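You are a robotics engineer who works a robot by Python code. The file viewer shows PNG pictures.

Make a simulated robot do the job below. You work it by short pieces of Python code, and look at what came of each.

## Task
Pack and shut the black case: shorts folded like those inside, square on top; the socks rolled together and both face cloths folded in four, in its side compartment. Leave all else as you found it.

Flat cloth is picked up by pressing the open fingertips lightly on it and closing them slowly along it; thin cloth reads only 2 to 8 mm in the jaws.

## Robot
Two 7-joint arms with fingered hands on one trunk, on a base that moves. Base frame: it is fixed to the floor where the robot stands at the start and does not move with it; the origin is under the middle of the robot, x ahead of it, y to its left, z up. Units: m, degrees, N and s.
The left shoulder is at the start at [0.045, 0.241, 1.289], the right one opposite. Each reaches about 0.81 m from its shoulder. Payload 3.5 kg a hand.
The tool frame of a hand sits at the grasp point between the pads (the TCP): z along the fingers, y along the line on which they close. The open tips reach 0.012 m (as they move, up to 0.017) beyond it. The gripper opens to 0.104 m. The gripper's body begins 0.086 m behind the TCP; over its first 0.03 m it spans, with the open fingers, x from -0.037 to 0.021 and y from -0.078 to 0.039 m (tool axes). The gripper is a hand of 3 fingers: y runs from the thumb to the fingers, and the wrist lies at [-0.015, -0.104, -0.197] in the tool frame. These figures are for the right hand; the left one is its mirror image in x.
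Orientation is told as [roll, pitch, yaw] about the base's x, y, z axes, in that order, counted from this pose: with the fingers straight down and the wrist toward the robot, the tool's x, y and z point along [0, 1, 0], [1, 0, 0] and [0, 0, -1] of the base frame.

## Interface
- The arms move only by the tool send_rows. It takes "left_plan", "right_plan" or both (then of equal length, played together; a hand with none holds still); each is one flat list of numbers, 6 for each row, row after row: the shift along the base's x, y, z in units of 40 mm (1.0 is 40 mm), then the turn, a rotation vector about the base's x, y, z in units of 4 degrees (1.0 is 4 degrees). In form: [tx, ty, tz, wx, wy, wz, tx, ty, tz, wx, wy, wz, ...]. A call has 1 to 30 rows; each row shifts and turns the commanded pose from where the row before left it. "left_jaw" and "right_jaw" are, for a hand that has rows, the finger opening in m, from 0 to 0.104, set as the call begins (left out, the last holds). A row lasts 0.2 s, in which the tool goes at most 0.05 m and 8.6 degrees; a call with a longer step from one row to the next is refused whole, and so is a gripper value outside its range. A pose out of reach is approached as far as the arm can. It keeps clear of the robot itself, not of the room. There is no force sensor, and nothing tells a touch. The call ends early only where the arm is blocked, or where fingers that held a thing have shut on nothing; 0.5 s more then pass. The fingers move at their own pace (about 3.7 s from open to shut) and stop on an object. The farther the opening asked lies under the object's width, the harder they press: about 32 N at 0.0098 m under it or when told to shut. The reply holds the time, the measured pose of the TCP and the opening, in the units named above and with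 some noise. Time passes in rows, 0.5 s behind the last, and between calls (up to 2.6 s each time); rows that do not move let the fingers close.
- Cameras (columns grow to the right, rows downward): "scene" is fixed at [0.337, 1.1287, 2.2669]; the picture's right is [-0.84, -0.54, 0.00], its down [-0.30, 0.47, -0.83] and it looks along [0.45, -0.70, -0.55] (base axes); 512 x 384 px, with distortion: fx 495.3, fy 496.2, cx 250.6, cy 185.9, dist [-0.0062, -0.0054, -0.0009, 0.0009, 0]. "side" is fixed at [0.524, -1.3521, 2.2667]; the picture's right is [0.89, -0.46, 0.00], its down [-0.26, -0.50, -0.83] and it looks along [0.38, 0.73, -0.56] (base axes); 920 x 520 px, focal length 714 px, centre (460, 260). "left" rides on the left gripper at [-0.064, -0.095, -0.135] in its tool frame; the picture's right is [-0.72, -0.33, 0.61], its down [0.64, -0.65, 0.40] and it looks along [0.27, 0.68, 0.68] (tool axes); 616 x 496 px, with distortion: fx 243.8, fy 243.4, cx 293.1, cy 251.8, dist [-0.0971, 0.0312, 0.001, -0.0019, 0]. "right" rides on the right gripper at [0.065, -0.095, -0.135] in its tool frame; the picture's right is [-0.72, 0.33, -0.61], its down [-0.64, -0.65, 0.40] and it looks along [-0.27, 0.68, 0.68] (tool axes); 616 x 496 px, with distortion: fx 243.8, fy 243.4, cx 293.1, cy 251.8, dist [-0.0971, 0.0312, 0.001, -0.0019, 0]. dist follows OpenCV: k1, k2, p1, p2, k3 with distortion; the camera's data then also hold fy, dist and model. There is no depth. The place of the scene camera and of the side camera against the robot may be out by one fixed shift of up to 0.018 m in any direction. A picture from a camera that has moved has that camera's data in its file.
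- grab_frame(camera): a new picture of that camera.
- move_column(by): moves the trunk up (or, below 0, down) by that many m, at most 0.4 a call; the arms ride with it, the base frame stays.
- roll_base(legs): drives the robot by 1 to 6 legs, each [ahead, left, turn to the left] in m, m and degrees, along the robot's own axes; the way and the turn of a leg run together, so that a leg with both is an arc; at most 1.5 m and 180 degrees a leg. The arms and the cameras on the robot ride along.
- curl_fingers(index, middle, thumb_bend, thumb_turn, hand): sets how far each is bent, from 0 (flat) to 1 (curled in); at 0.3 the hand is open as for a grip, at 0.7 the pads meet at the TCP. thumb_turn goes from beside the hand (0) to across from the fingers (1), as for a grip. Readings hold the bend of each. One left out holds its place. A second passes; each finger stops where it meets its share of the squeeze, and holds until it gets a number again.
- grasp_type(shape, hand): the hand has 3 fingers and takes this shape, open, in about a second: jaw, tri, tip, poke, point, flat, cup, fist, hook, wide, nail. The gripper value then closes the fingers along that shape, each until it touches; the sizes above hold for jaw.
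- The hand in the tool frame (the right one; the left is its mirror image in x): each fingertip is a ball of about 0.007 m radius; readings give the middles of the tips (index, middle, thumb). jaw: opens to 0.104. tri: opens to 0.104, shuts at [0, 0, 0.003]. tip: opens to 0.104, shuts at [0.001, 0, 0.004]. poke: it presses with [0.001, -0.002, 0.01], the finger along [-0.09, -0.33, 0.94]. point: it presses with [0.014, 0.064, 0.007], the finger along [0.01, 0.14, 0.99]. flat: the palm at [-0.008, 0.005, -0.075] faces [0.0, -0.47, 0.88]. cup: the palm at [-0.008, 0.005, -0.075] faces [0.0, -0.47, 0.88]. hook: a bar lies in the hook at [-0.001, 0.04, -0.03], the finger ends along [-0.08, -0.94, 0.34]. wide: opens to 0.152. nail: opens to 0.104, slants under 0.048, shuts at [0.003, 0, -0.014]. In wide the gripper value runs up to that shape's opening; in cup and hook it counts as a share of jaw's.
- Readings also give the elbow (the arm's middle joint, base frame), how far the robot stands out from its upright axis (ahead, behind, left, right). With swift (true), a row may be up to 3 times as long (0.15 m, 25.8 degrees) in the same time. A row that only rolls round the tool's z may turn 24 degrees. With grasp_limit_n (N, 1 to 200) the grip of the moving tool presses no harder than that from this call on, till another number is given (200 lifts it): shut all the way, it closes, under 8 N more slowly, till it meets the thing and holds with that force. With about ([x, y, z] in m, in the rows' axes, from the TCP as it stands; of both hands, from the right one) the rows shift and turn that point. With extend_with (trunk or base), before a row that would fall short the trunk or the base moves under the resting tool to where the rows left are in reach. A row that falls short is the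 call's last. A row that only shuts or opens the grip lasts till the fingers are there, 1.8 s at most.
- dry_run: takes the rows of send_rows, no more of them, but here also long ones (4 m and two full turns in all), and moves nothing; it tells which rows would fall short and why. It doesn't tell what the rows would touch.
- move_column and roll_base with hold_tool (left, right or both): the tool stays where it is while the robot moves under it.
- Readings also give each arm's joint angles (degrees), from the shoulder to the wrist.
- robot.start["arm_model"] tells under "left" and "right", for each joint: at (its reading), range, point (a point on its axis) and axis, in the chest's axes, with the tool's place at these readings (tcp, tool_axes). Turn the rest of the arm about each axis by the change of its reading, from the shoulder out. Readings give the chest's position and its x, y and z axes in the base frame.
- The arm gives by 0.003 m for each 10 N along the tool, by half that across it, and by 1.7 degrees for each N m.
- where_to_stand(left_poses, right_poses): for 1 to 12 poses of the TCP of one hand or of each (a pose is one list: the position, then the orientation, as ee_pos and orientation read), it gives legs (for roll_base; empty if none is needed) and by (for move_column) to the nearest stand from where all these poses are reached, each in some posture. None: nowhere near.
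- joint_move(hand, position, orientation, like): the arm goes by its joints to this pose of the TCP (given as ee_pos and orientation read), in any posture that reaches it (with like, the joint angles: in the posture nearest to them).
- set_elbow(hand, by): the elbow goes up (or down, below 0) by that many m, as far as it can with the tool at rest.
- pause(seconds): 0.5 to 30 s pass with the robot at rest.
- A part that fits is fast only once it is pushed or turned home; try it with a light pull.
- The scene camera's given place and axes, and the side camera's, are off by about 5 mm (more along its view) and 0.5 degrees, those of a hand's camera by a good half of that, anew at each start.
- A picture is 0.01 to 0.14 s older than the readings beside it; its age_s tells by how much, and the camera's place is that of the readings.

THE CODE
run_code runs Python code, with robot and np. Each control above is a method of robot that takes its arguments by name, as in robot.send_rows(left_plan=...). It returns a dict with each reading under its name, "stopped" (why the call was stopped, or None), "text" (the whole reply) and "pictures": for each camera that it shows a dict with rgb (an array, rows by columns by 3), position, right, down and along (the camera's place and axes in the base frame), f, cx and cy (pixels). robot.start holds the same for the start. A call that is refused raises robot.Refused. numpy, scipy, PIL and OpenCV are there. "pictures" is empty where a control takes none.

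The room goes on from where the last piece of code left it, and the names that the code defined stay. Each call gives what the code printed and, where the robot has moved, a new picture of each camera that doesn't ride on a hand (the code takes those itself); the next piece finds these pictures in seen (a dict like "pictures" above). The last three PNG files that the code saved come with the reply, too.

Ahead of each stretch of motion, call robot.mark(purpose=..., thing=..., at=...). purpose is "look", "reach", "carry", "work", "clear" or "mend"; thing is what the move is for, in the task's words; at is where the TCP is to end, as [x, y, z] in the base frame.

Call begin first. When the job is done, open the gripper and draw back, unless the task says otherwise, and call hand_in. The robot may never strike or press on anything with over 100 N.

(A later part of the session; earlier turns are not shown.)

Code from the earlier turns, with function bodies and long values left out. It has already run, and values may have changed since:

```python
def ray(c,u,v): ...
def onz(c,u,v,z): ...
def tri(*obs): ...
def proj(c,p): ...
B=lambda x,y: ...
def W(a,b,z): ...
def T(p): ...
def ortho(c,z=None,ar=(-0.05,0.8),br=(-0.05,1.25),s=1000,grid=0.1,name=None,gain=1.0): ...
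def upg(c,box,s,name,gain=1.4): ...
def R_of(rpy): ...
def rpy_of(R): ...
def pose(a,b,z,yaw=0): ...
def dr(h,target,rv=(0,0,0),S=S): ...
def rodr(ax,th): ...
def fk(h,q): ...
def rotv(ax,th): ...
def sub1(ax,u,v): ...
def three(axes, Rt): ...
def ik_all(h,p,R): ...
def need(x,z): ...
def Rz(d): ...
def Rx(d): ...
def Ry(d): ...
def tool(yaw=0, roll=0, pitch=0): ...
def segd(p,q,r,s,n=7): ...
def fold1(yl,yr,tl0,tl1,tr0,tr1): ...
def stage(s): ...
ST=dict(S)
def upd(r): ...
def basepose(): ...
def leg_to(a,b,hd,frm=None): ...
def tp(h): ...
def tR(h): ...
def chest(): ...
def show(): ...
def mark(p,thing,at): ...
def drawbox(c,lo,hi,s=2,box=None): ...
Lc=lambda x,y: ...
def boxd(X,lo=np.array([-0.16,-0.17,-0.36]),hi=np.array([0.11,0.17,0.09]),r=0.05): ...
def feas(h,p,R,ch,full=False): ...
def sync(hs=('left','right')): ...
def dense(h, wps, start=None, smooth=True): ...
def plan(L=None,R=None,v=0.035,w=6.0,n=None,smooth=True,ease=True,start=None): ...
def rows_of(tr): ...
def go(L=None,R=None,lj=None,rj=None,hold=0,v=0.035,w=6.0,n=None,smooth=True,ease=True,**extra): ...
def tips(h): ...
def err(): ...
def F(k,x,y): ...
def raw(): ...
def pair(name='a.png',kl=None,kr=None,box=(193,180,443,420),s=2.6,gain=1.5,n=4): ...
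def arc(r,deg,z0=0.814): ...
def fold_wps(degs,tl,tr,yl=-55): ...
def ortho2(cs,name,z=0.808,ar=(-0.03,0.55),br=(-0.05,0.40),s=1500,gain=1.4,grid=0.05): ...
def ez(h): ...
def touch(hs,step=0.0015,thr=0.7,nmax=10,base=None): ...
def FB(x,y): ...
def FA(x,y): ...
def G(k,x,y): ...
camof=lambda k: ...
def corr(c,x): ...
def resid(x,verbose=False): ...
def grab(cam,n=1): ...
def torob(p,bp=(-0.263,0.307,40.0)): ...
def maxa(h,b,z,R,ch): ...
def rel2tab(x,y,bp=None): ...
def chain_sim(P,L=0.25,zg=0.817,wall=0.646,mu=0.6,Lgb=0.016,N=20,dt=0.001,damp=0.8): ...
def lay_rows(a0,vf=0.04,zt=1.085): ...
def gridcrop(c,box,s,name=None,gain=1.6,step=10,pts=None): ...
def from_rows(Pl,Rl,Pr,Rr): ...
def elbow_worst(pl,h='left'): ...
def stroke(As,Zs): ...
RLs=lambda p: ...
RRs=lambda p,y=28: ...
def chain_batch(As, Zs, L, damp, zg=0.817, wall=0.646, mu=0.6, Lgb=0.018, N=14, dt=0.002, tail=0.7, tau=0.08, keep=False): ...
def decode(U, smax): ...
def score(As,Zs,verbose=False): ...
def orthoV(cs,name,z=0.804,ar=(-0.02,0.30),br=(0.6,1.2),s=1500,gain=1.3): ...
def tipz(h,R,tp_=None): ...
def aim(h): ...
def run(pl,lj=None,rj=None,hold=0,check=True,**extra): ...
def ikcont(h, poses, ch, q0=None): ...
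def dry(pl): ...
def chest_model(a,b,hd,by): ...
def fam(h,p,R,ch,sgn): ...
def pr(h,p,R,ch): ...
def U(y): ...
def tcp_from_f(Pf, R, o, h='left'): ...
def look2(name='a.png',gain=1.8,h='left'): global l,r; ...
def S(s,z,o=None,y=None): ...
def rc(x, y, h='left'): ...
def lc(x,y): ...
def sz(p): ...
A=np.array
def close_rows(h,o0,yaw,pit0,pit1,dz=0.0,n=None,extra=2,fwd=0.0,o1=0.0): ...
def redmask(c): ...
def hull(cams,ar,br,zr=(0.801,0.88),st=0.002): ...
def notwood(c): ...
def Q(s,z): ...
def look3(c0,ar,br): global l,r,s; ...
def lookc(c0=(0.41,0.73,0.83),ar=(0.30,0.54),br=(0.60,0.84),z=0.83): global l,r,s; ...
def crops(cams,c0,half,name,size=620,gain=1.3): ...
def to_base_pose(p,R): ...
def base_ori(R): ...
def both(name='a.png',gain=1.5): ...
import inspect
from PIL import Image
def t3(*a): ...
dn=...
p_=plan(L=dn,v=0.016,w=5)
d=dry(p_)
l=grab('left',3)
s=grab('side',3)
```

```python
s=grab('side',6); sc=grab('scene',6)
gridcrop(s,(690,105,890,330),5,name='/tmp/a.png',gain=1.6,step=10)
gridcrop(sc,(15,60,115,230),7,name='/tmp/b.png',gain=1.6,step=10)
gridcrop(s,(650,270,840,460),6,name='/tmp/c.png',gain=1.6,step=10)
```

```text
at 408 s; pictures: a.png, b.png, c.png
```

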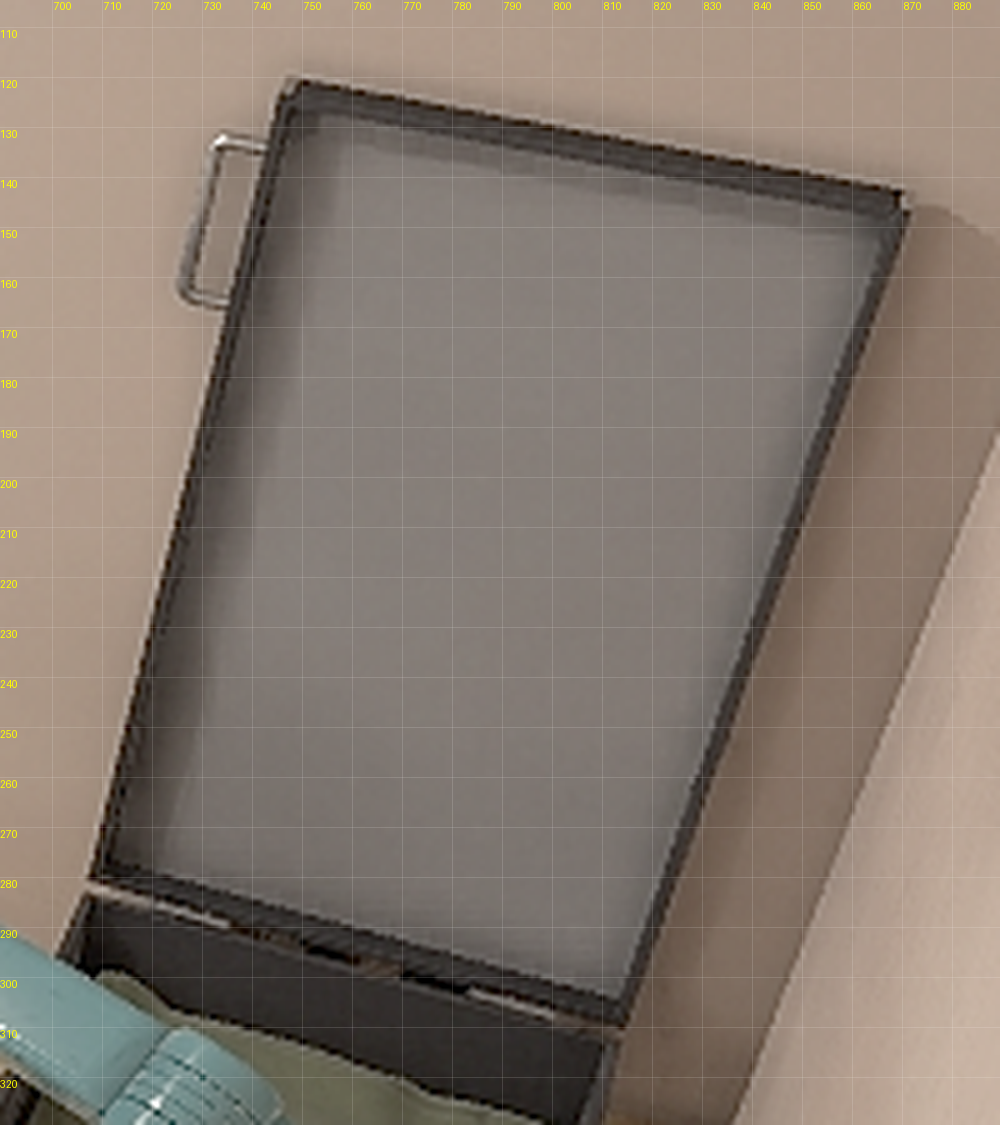

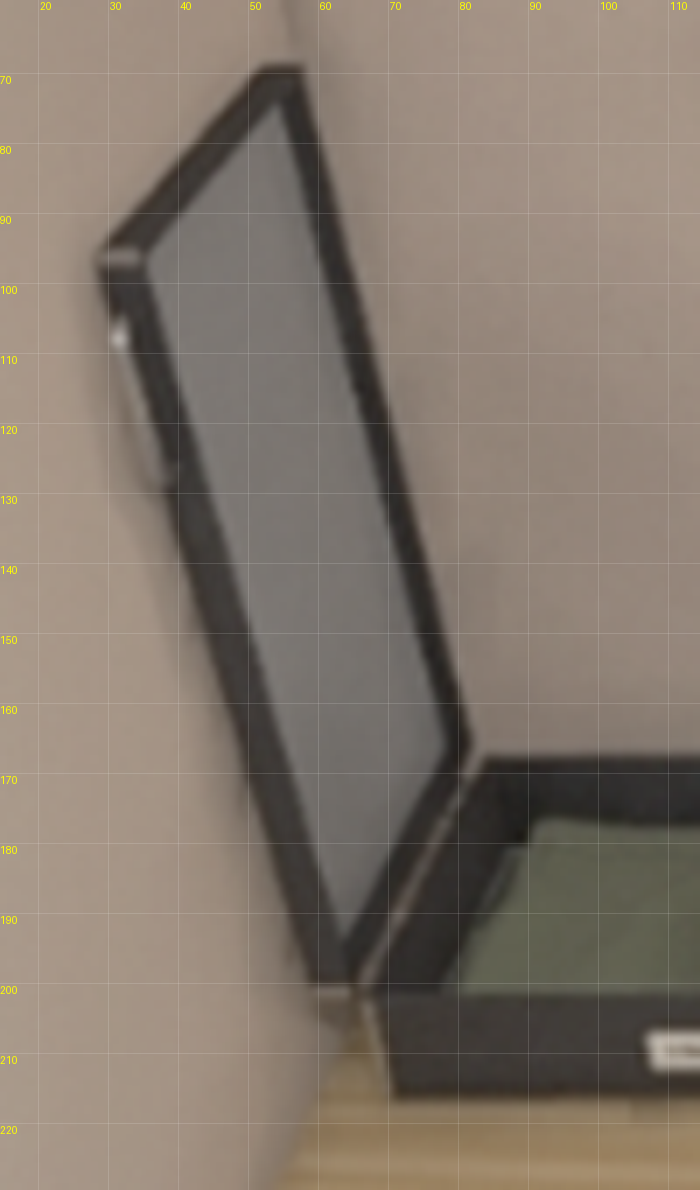

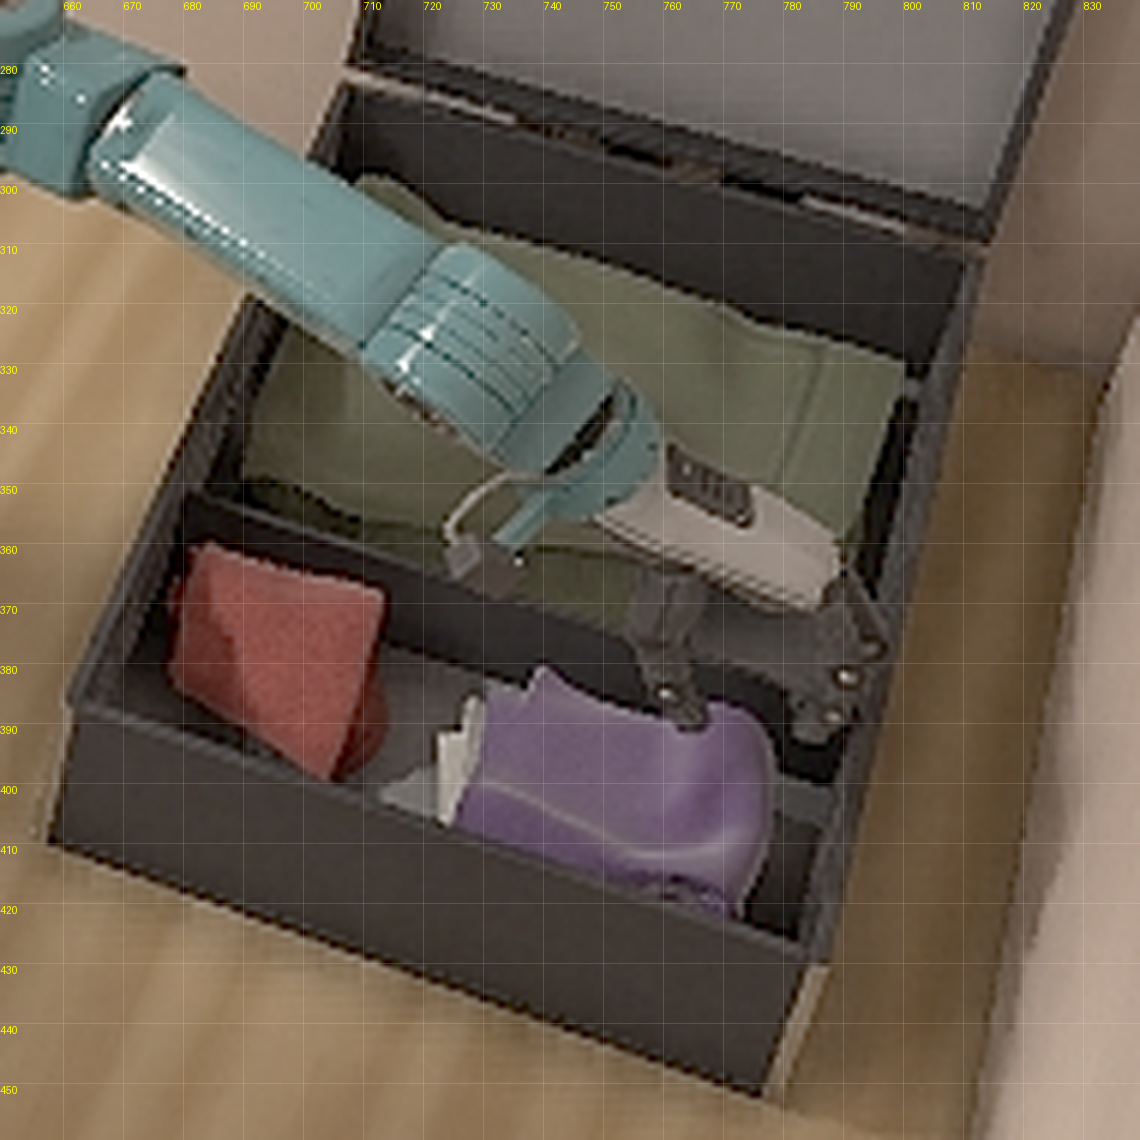

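```python
for nm,a,b in [('top front inner',(745.5,124),(35,96.5)),('top front outer',(748.5,120.3),(28.3,96.5)),('top back inner',(871.3,146.5),(58,69)),('top back outer',(870,142.5),(52,69)),
               ('handle top',(733.5,133),(31.5,108)),('handle bottom',(726.5,163),(37.7,128)),('hinge front',(707.3,281.5),(65,201)),('hinge back',(815,310),(82.5,167)),
               ('rim front right',(660.5,386.5),None)]:
    if b: print(nm,t3((s,*a),(sc,*b)))
am=robot.start['arm_model']['left']
print(am['range'])
print(ST['stands out'])
print(ST["left joints allow a turn about the tool's z of"])
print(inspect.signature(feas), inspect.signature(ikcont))
print(chest_model(-0.162,0.551,17.6,-0.17))
print(chest())
```

```text
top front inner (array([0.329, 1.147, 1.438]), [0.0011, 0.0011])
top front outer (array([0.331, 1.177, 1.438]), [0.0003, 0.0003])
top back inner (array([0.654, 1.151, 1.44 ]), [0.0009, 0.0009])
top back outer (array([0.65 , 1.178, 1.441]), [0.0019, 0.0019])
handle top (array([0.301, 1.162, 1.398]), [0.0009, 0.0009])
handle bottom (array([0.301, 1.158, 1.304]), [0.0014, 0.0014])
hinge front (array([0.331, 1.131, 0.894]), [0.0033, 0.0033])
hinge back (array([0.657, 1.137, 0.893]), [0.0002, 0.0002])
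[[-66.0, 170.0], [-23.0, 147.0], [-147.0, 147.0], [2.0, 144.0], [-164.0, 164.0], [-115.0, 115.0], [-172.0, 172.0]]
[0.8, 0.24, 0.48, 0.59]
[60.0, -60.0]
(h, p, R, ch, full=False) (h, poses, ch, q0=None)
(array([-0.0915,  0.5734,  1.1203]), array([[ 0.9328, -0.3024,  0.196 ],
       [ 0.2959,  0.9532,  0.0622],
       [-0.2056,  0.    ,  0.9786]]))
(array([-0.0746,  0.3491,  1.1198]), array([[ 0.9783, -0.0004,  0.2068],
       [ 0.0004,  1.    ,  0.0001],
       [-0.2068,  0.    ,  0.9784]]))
at 408 s; pictures: none, as the robot has not moved
```

```python
HB,HZ=1.130,0.893
BAR0=A([0.301,1.160,1.351])
def lidpose(th,phi,bar0=None,off=(0,0,-0.004)):
    # th: degrees closed from the present stand; phi: heading of the fingers toward the lid's outer side
    bar0=BAR0 if bar0 is None else bar0
    t=np.radians(th); Rr=A([[1,0,0],[0,np.cos(t),-np.sin(t)],[0,np.sin(t),np.cos(t)]])
    t0=np.radians(-2.2); R0=A([[1,0,0],[0,np.cos(t0),-np.sin(t0)],[0,np.sin(t0),np.cos(t0)]])
    f=np.radians(phi)
    z=A([np.cos(f),np.sin(f),0]); y=A([-np.sin(f),np.cos(f),0]); x=np.cross(y,z)
    R=Rr@R0@np.column_stack([x,y,z])
    H=A([0,HB,HZ]); p=H+Rr@(bar0-H)
    return p-R@A(off),R
def phi_of(th): return np.interp(th,[0,10,80,92.2],[29,26,-38,-45])
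ths=[0,10,20,30,40,50,60,70,80,92.2]
print(np.round(lidpose(92.2,-45)[0],3)); print(np.round(lidpose(92.2,-45)[1],2)); print(np.round(tool(0,0,-45),2))
for by in (-0.05,0.0,0.05,0.1,0.15):
    ch=chest_model(-0.148,0.35,0.2,by)
    poses=[lidpose(t,phi_of(t)) for t in ths]
    print(by,np.round(ch[0],3),[tuple(np.round(feas('left',p,R,ch),2)) for p,R in poses][::1].__repr__().replace('np.float64',''))
    o=ikcont('left',poses,ch)
    print('   ',o if not isinstance(o,tuple) else o[0])
```

```text
[0.304 0.671 0.903]
[[ 0.    0.71  0.71]
 [ 1.    0.   -0.  ]
 [-0.    0.71 -0.71]]
[[ 0.    0.71  0.71]
 [ 1.    0.    0.  ]
 [ 0.    0.71 -0.71]]
-0.05 [-0.11  0.35  1.24] [((61.33), (0.48)), ((43.92), (0.42)), ((28.56), (0.36)), ((17.69), (0.31)), ((10.67), (0.28)), ((7.08), (0.27)), ((6.46), (0.26)), ((8.44), (0.27)), ((12.81), (0.29)), ((23.72), (0.34))]
    6.4626668880706575
0.0 [-0.123  0.35   1.29 ] [((63.81), (0.48)), ((44.66), (0.42)), ((30.43), (0.37)), ((20.98), (0.33)), ((15.57), (0.3)), ((13.59), (0.3)), ((14.45), (0.3)), ((17.69), (0.31)), ((23.17), (0.34)), ((35.78), (0.39))]
    13.59140970813985
0.05 [-0.123  0.35   1.34 ] [((62.62), (0.48)), ((44.79), (0.42)), ((31.89), (0.37)), ((23.97), (0.34)), ((20.18), (0.32)), ((19.74), (0.32)), ((21.96), (0.33)), ((26.37), (0.35)), ((32.93), (0.38)), ((47.48), (0.43))]
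    19.74180424260811
0.1 [-0.123  0.35   1.39 ] [((59.9), (0.48)), ((46.62), (0.43)), ((35.05), (0.38)), ((28.65), (0.36)), ((26.4), (0.35)), ((27.38), (0.35)), ((30.84), (0.37)), ((36.38), (0.39)), ((44.1), (0.42)), ((61.17), (0.47))]
    26.404273889631668
0.15 [-0.123  0.35   1.44 ] [((55.24), (0.49)), ((47.56), (0.44)), ((39.88), (0.4)), ((34.95), (0.38)), ((34.15), (0.38)), ((36.45), (0.39)), ((41.13), (0.41)), ((47.89), (0.43)), ((57.07), (0.46)), ((62.83), (0.52))]
    19.421518309105807
at 408 s; pictures: none, as the robot has not moved
```

```python
mark('reach','lid of the black case',(0.605,0.683,1.175))
res=robot.move_column(by=0.25); upd(res); sync(); print(res['stopped'])
show()
l=grab('left',4); s=grab('side',3)
Image.fromarray(np.clip(l['rgb']*1.5,0,255).astype(np.uint8)).resize((1232,992),Image.LANCZOS).save('/tmp/a.png')
ortho2([s,l],'/tmp/c.png',z=0.85,ar=(0.30,0.68),br=(0.55,1.16),s=1300,gain=1.7)
```

```text
None
t 411.1 base [-0.148  0.35   0.208] chest [-0.1366  0.3491  1.3698] pitch 1.9 travel [-0.464, 0.29]
left [0.6048 0.6825 1.1724] rpy [ -0.2 -14.7  14.1] open 0.033 bend [0.58, 0.58, 0.58, 1.0] q [78.5, 16.3, -41.7, 28.3, 26.5, -48.3, 23.2] elbow [0.1745 0.6565 1.321 ]
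right [0.3504 0.1095 1.1681] rpy [-0.1 -7.8 21.7] open 0.0502 bend [0.51, 0.51, 0.5, 1.0] q [56.5, 58.9, -49.9, 115.9, 56.6, -65.3, 29.3] elbow [ 0.0369 -0.1382  1.283 ]
at 411 s; pictures: scene, side, a.png, c.png
```

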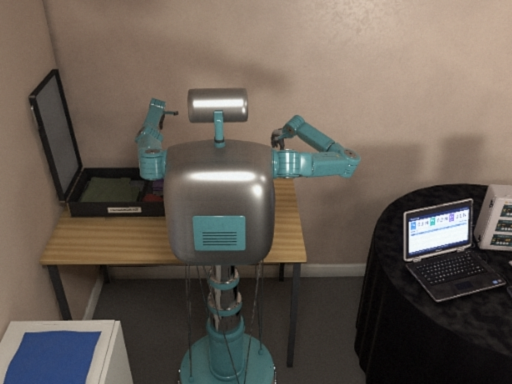

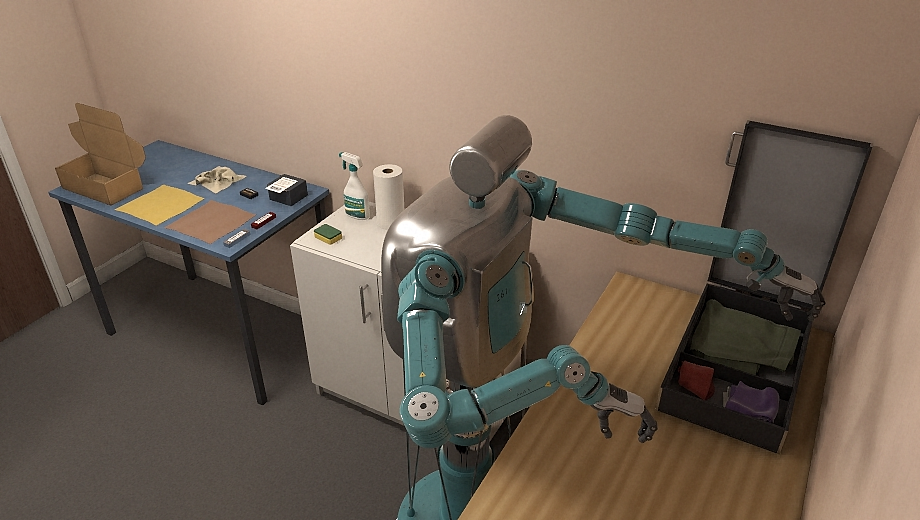

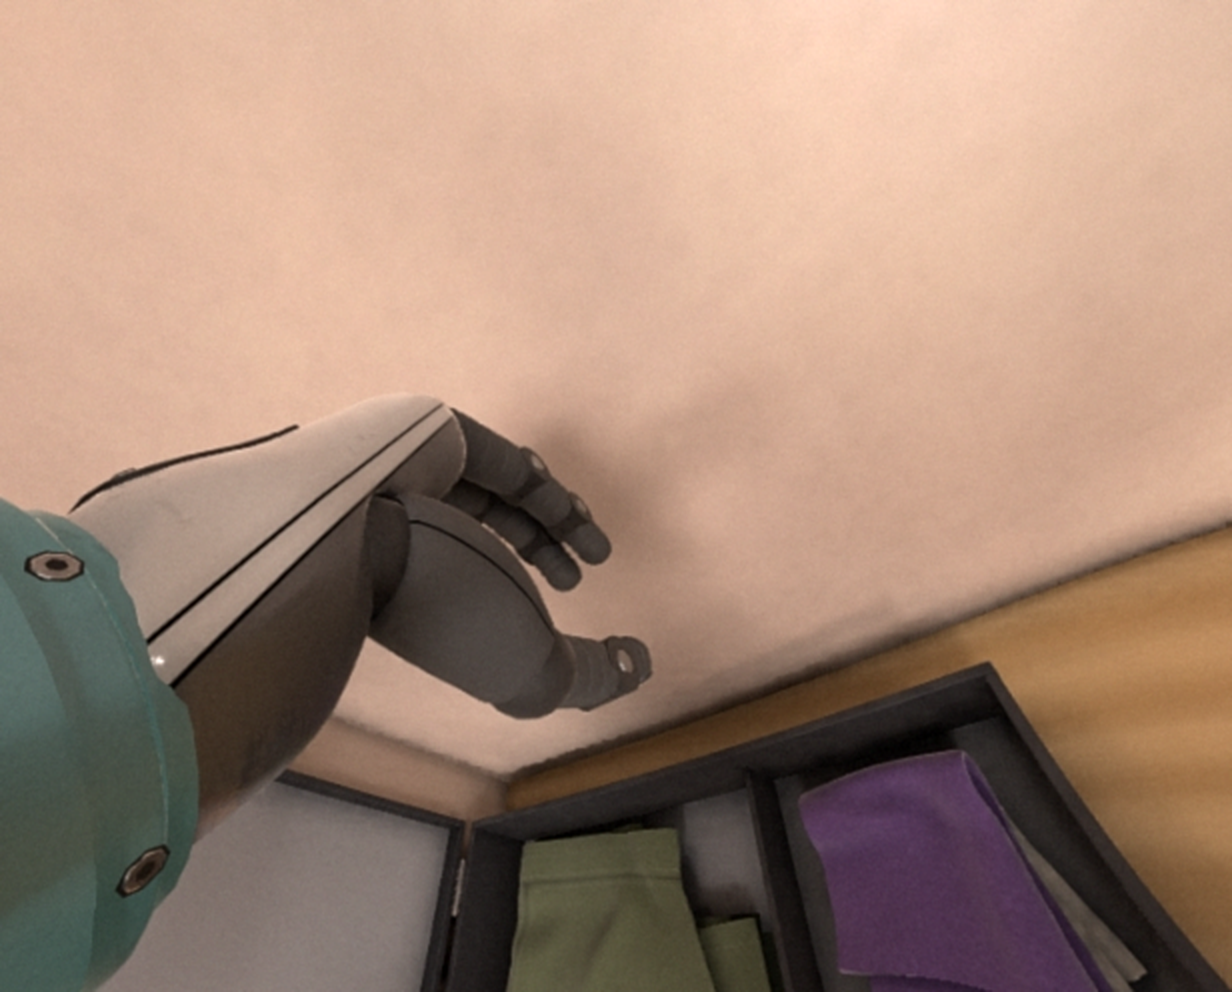

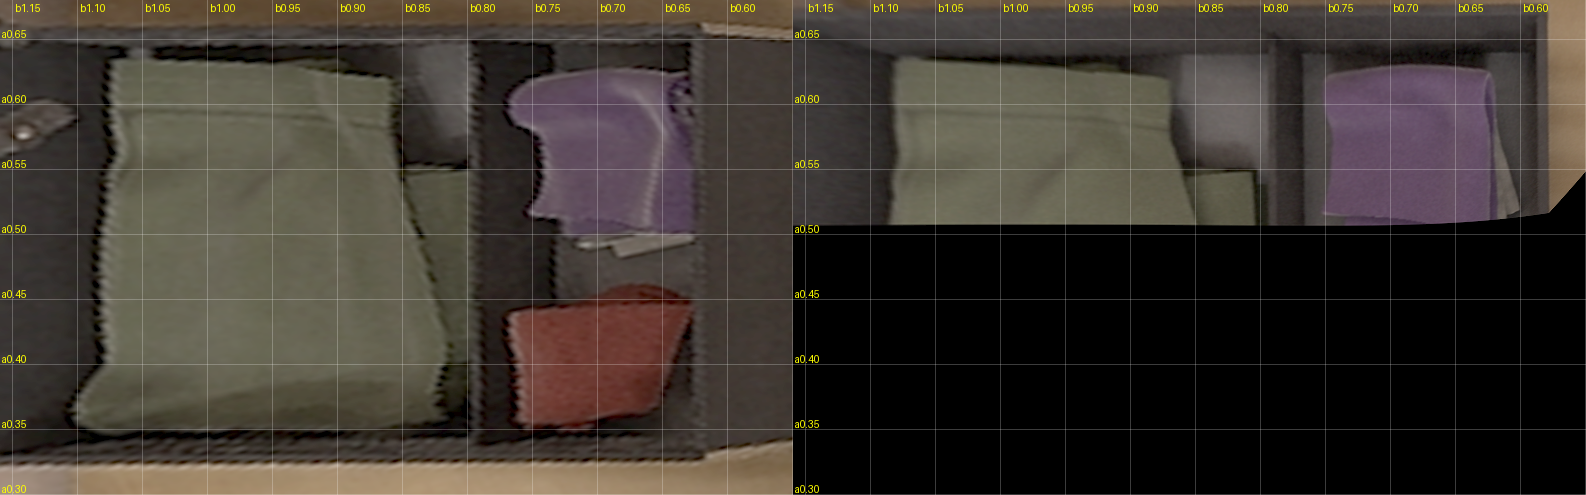

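```python
s0=dict(s); s0['rgb']=robot.start['pictures']['side']['rgb']
s=grab('side',6)
ortho2([s0,s],'/tmp/a.png',z=0.84,ar=(0.30,0.68),br=(0.74,1.16),s=1900,gain=1.9)
Image.fromarray(np.hstack([np.asarray(Image.fromarray(np.clip(x['rgb']*1.7,0,255).astype(np.uint8)).crop((650,270,830,460)).resize((720,760),Image.LANCZOS)) for x in (s0,s)])).save('/tmp/b.png')
Image.fromarray(s0['rgb'].astype(np.uint8)).save('/tmp/c.png')
```

```text
at 411 s; pictures: a.png, b.png, c.png
```

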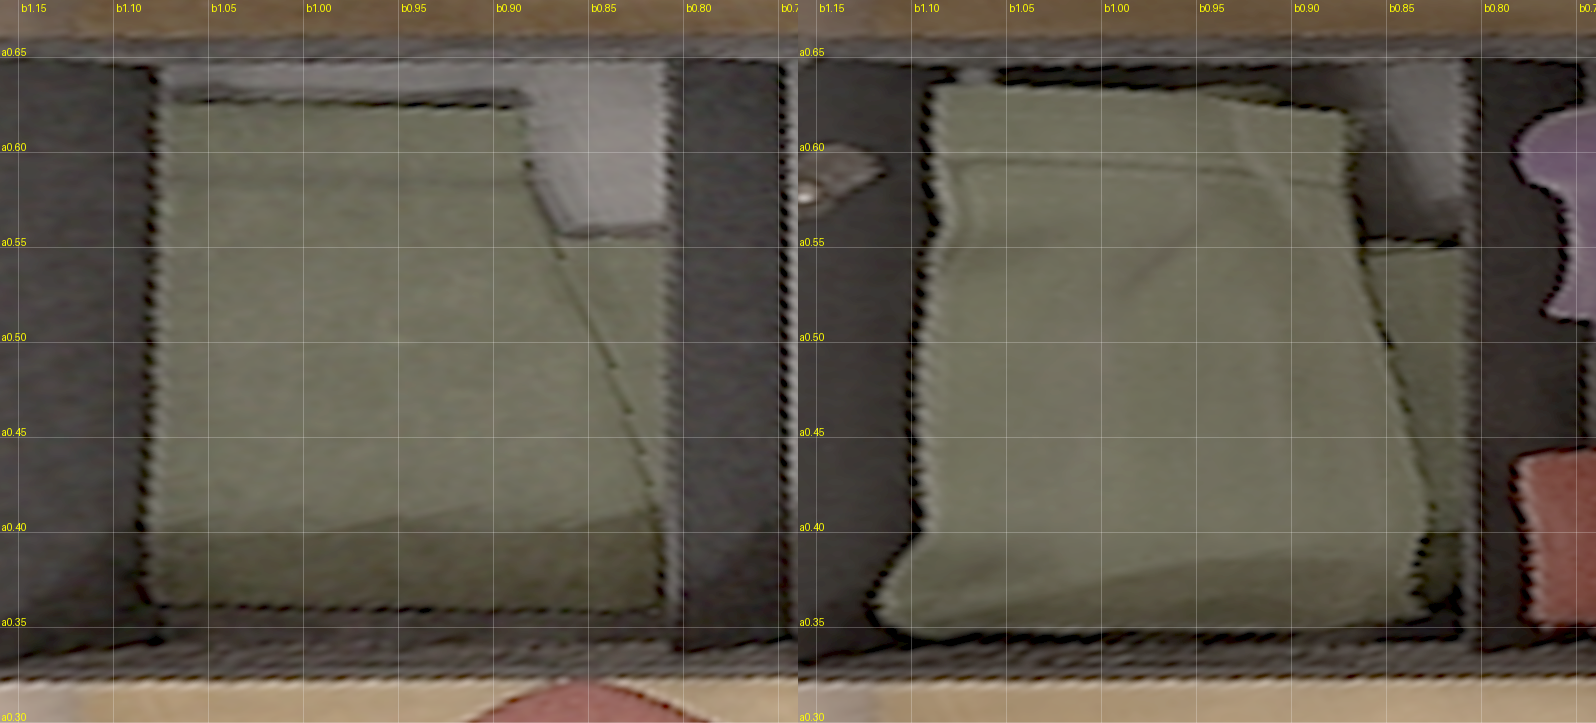

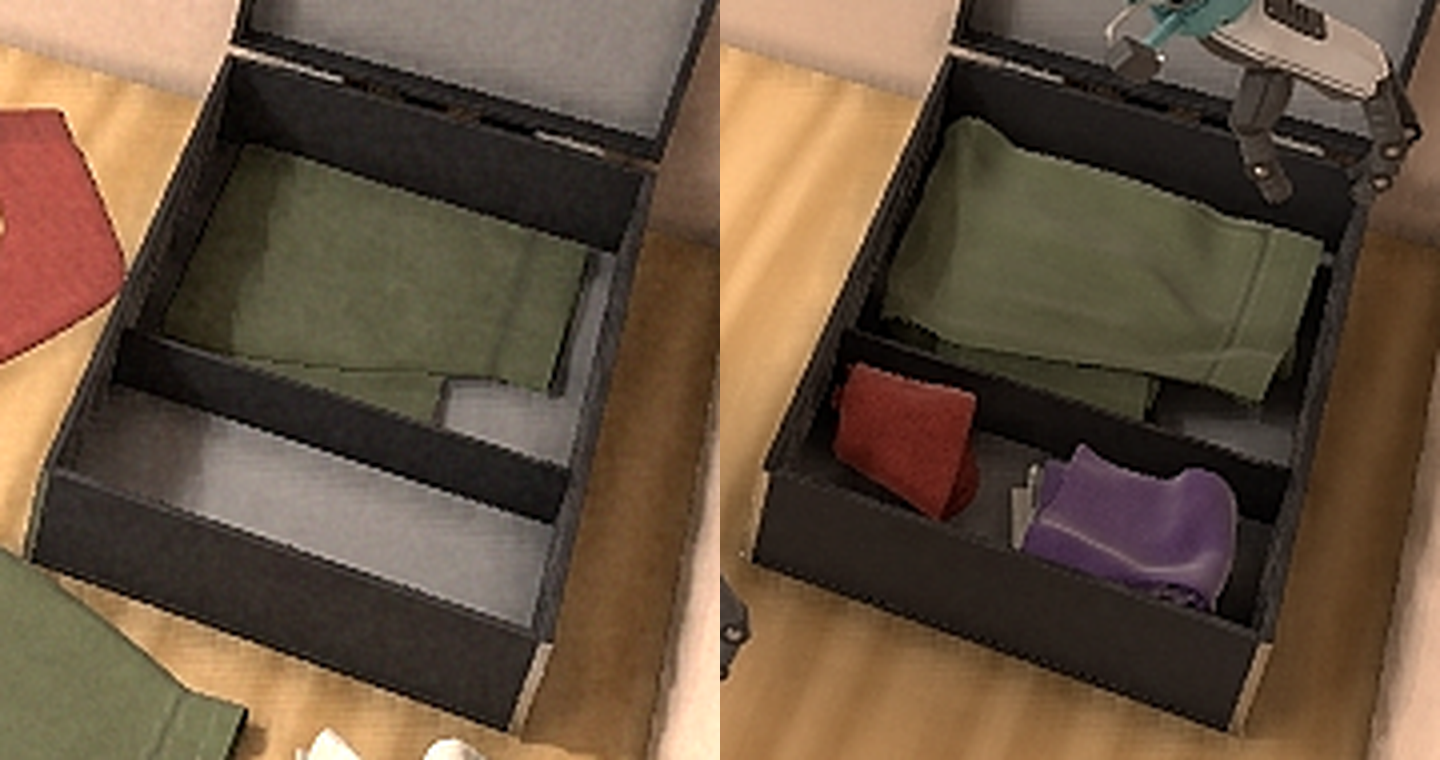

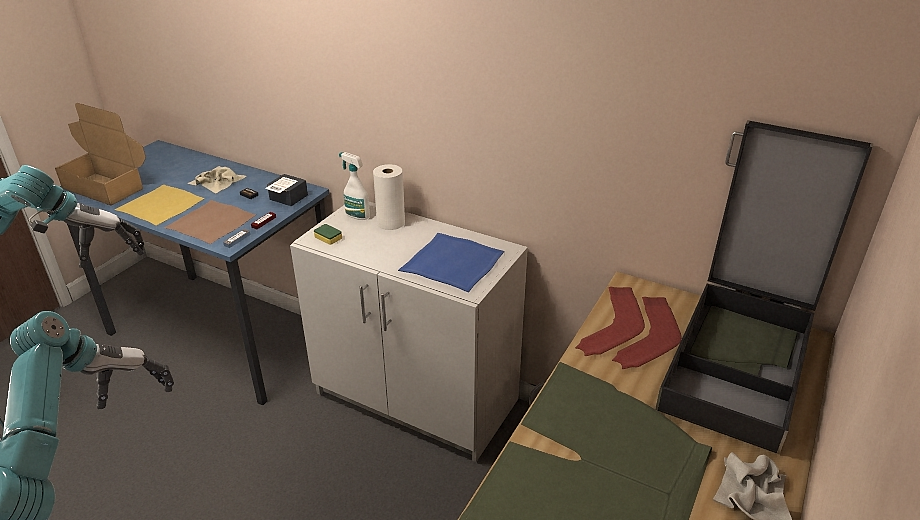

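```python
pg,Rg=lidpose(0,29)
pre=pg-Rg@A([0,0.005,0.06])
print(np.round(pre,3))
Wp=[(A([0.47,0.80,1.24]),lidpose(66,-32)[1]),(A([0.33,0.97,1.315]),lidpose(32,5)[1]),(pre,Rg)]
p_=plan(L=Wp,v=0.04,w=7); d=dry(p_); print(d,len(p_['left'][0]), elbow_worst(p_).max())
mark('reach','lid of the black case',tuple(pre))
run(p_,lj=0.028,grasp_limit_n=20)
show(); print(tips('left'))
l=grab('left',4); s=grab('side',4); sc=grab('scene',4)
Image.fromarray(np.clip(l['rgb']*1.3,0,255).astype(np.uint8)).resize((1232,992),Image.LANCZOS).save('/tmp/a.png')
gridcrop(s,(650,100,790,220),7,name='/tmp/b.png',gain=1.4,step=10)
gridcrop(sc,(5,60,125,180),7,name='/tmp/c.png',gain=1.4,step=10)
```

```text
[0.254 1.129 1.352]
every row is in reach 25 0.893
t 416.4 base [-0.148  0.35   0.208] chest [-0.1369  0.349   1.37  ] pitch 1.9 travel [-0.464, 0.29]
left [0.2538 1.1283 1.3535] rpy [-88.7   2.  119.3] open 0.0267 bend [0.59, 0.59, 0.6, 1.0] q [46.6, 20.2, 58.4, 96.0, -14.3, -44.9, 73.0] elbow [0.0871 0.7166 1.185 ]
right [0.3501 0.1093 1.1689] rpy [-0.1 -7.8 21.7] open 0.0502 bend [0.51, 0.51, 0.5, 1.0] q [56.6, 58.9, -50.0, 115.9, 56.7, -65.3, 29.3] elbow [ 0.0363 -0.139   1.283 ]
[[0.2472 1.1484 1.3584]
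 [0.2476 1.1484 1.3423]
 [0.2666 1.1112 1.3541]]
at 416 s; pictures: scene, side, a.png, b.png, c.png
```

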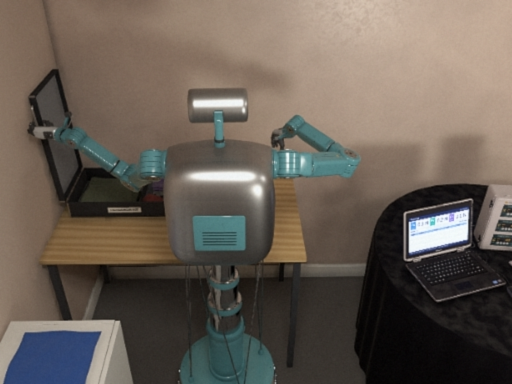

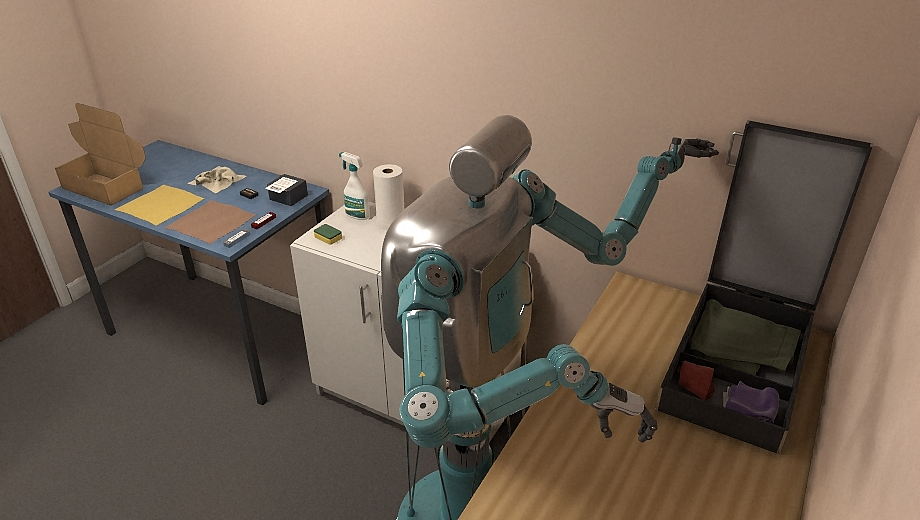

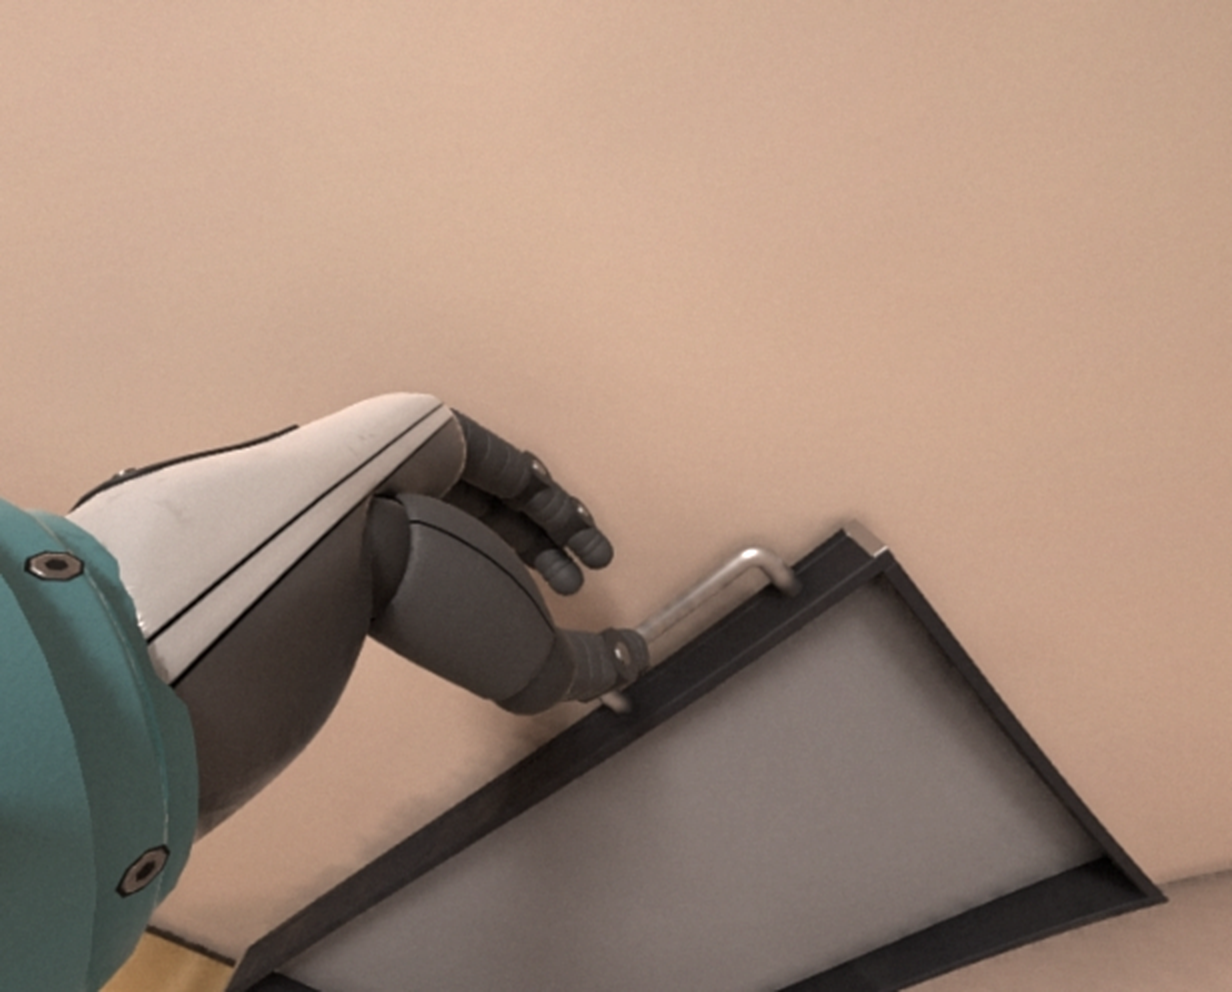

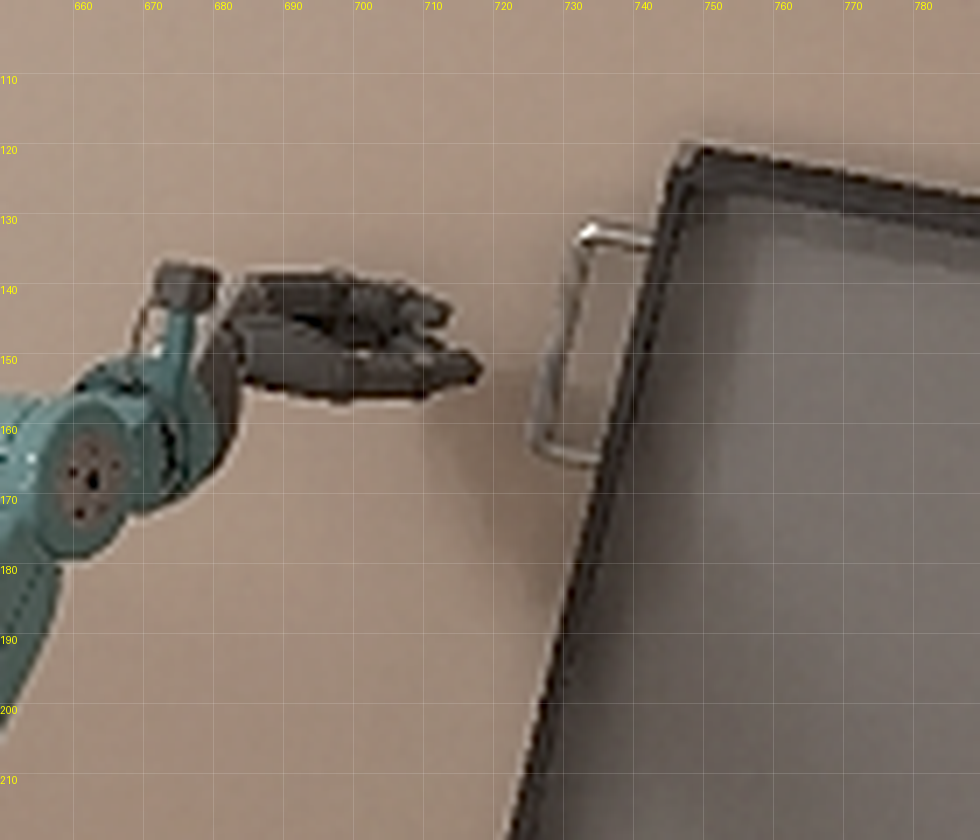

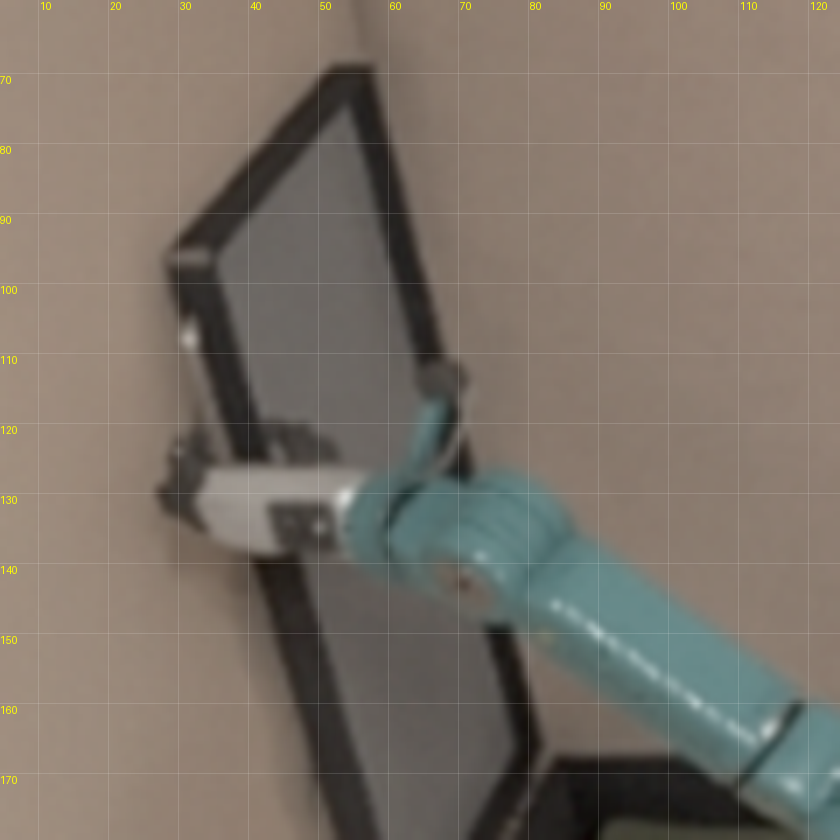

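```python
show()
l=grab('left',5); s=grab('side',4); sc=grab('scene',4)
pp=[proj(l,W(*p)) for p in [(0.301,1.162,1.398),(0.301,1.160,1.351),(0.301,1.158,1.304),(0.331,1.162,1.398),(0.331,1.158,1.304),(0.329,1.147,1.438),(0.331,1.177,1.438),(0.654,1.151,1.44)]]
print(np.round(pp,1))
gridcrop(l,(270,240,470,380),6,name='/tmp/a.png',gain=1.4,step=10)
print('handle top',t3((s,733.5,133),(sc,31.5,108),(l,376,277)))
print('lid corner outer',t3((s,748.5,120.3),(sc,28.3,96.5),(l,427,260.5)))
print('lid corner inner',t3((s,745.5,124),(sc,35,96.5),(l,447,277)))
```

```text
t 416.4 base [-0.148  0.35   0.208] chest [-0.1369  0.349   1.37  ] pitch 1.9 travel [-0.464, 0.29]
left [0.2538 1.1283 1.3535] rpy [-88.7   2.  119.3] open 0.0267 bend [0.59, 0.59, 0.6, 1.0] q [46.6, 20.2, 58.4, 96.0, -14.3, -44.9, 73.0] elbow [0.0871 0.7166 1.185 ]
right [0.3501 0.1093 1.1689] rpy [-0.1 -7.8 21.7] open 0.0502 bend [0.51, 0.51, 0.5, 1.0] q [56.6, 58.9, -50.0, 115.9, 56.7, -65.3, 29.3] elbow [ 0.0363 -0.139   1.283 ]
[[376.  279.8]
 [334.1 312. ]
 [296.3 340.2]
 [395.8 301.1]
 [317.3 357. ]
 [442.1 281.5]
 [426.6 266.1]
 [584.1 452.8]]
handle top (array([0.3  , 1.162, 1.399]), [0.0015, 0.0008, 0.0013])
lid corner outer (array([0.33 , 1.177, 1.439]), [0.0024, 0.001, 0.0031])
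lid corner inner (array([0.328, 1.146, 1.44 ]), [0.0028, 0.0009, 0.0028])
at 416 s; pictures: a.png
```

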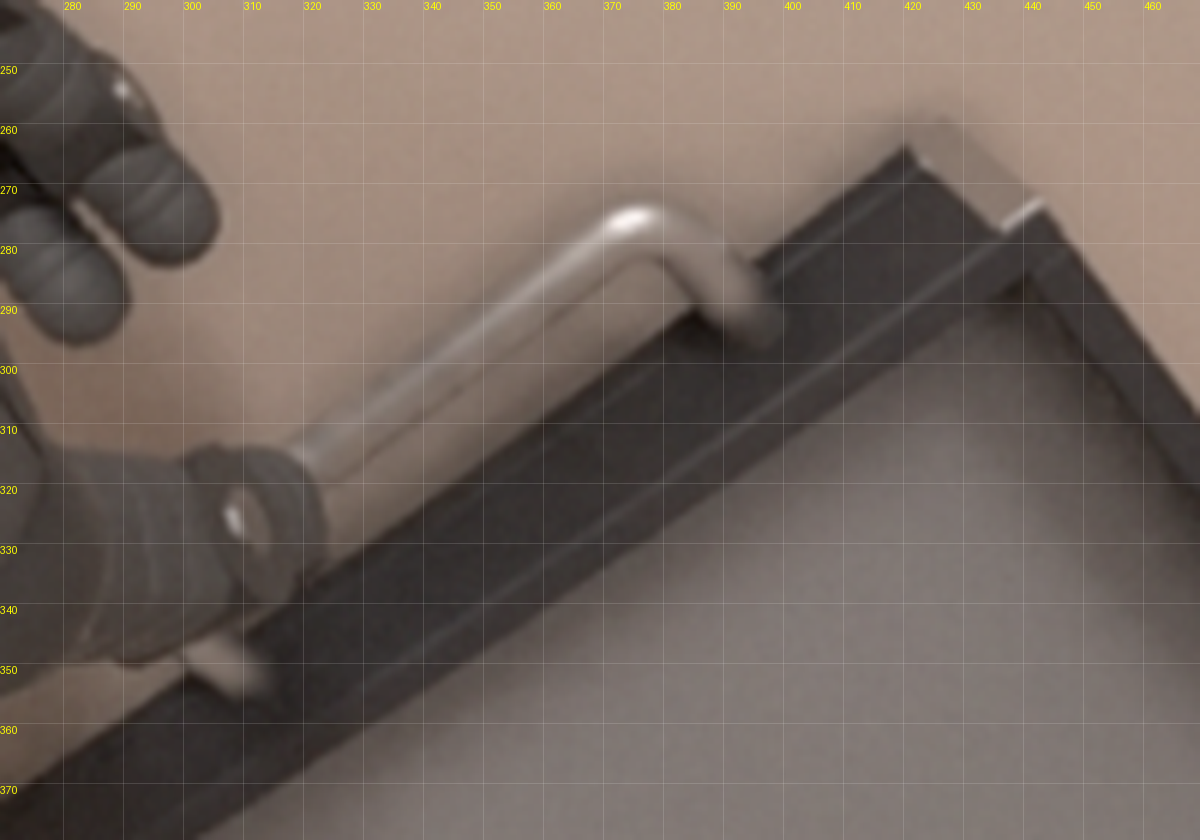

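```python
gridcrop(sc,(20,0,100,80),8,name='/tmp/a.png',gain=1.5,step=10)
gridcrop(l,(500,380,616,496),7,name='/tmp/b.png',gain=1.4,step=10)
gridcrop(s,(810,90,920,350),4,name='/tmp/c.png',gain=1.3,step=10)
for b in (1.18,1.19,1.20,1.21):
    print(b,[np.round(proj(sc,W(0.73,b,z)),1) for z in (1.45,1.6)],[np.round(proj(l,W(0.73,b,z)),1) for z in (1.42,1.48)],[np.round(proj(s,W(0.73,b,z)),1) for z in (0.9,1.4)])
```

```text
1.18 [array([56.6, 61.9]), array([49.8, 31.1])] [array([563.3, 455.5]), array([619.1, 444.4])] [array([842.6, 307.9]), array([898.3, 161.7])]
1.19 [array([54.5, 61.9]), array([47.7, 31.1])] [array([554.8, 446.1]), array([606.5, 433.9])] [array([843. , 306.1]), array([898.5, 160.3])]
1.2 [array([52.5, 61.9]), array([45.6, 31.1])] [array([547.2, 437.6]), array([595.5, 424.4])] [array([843.3, 304.4]), array([898.6, 158.8])]
1.21 [array([50.4, 61.9]), array([43.5, 31.1])] [array([540.2, 429.7]), array([585.6, 415.9])] [array([843.6, 302.7]), array([898.8, 157.4])]
at 416 s; pictures: a.png, b.png, c.png
```

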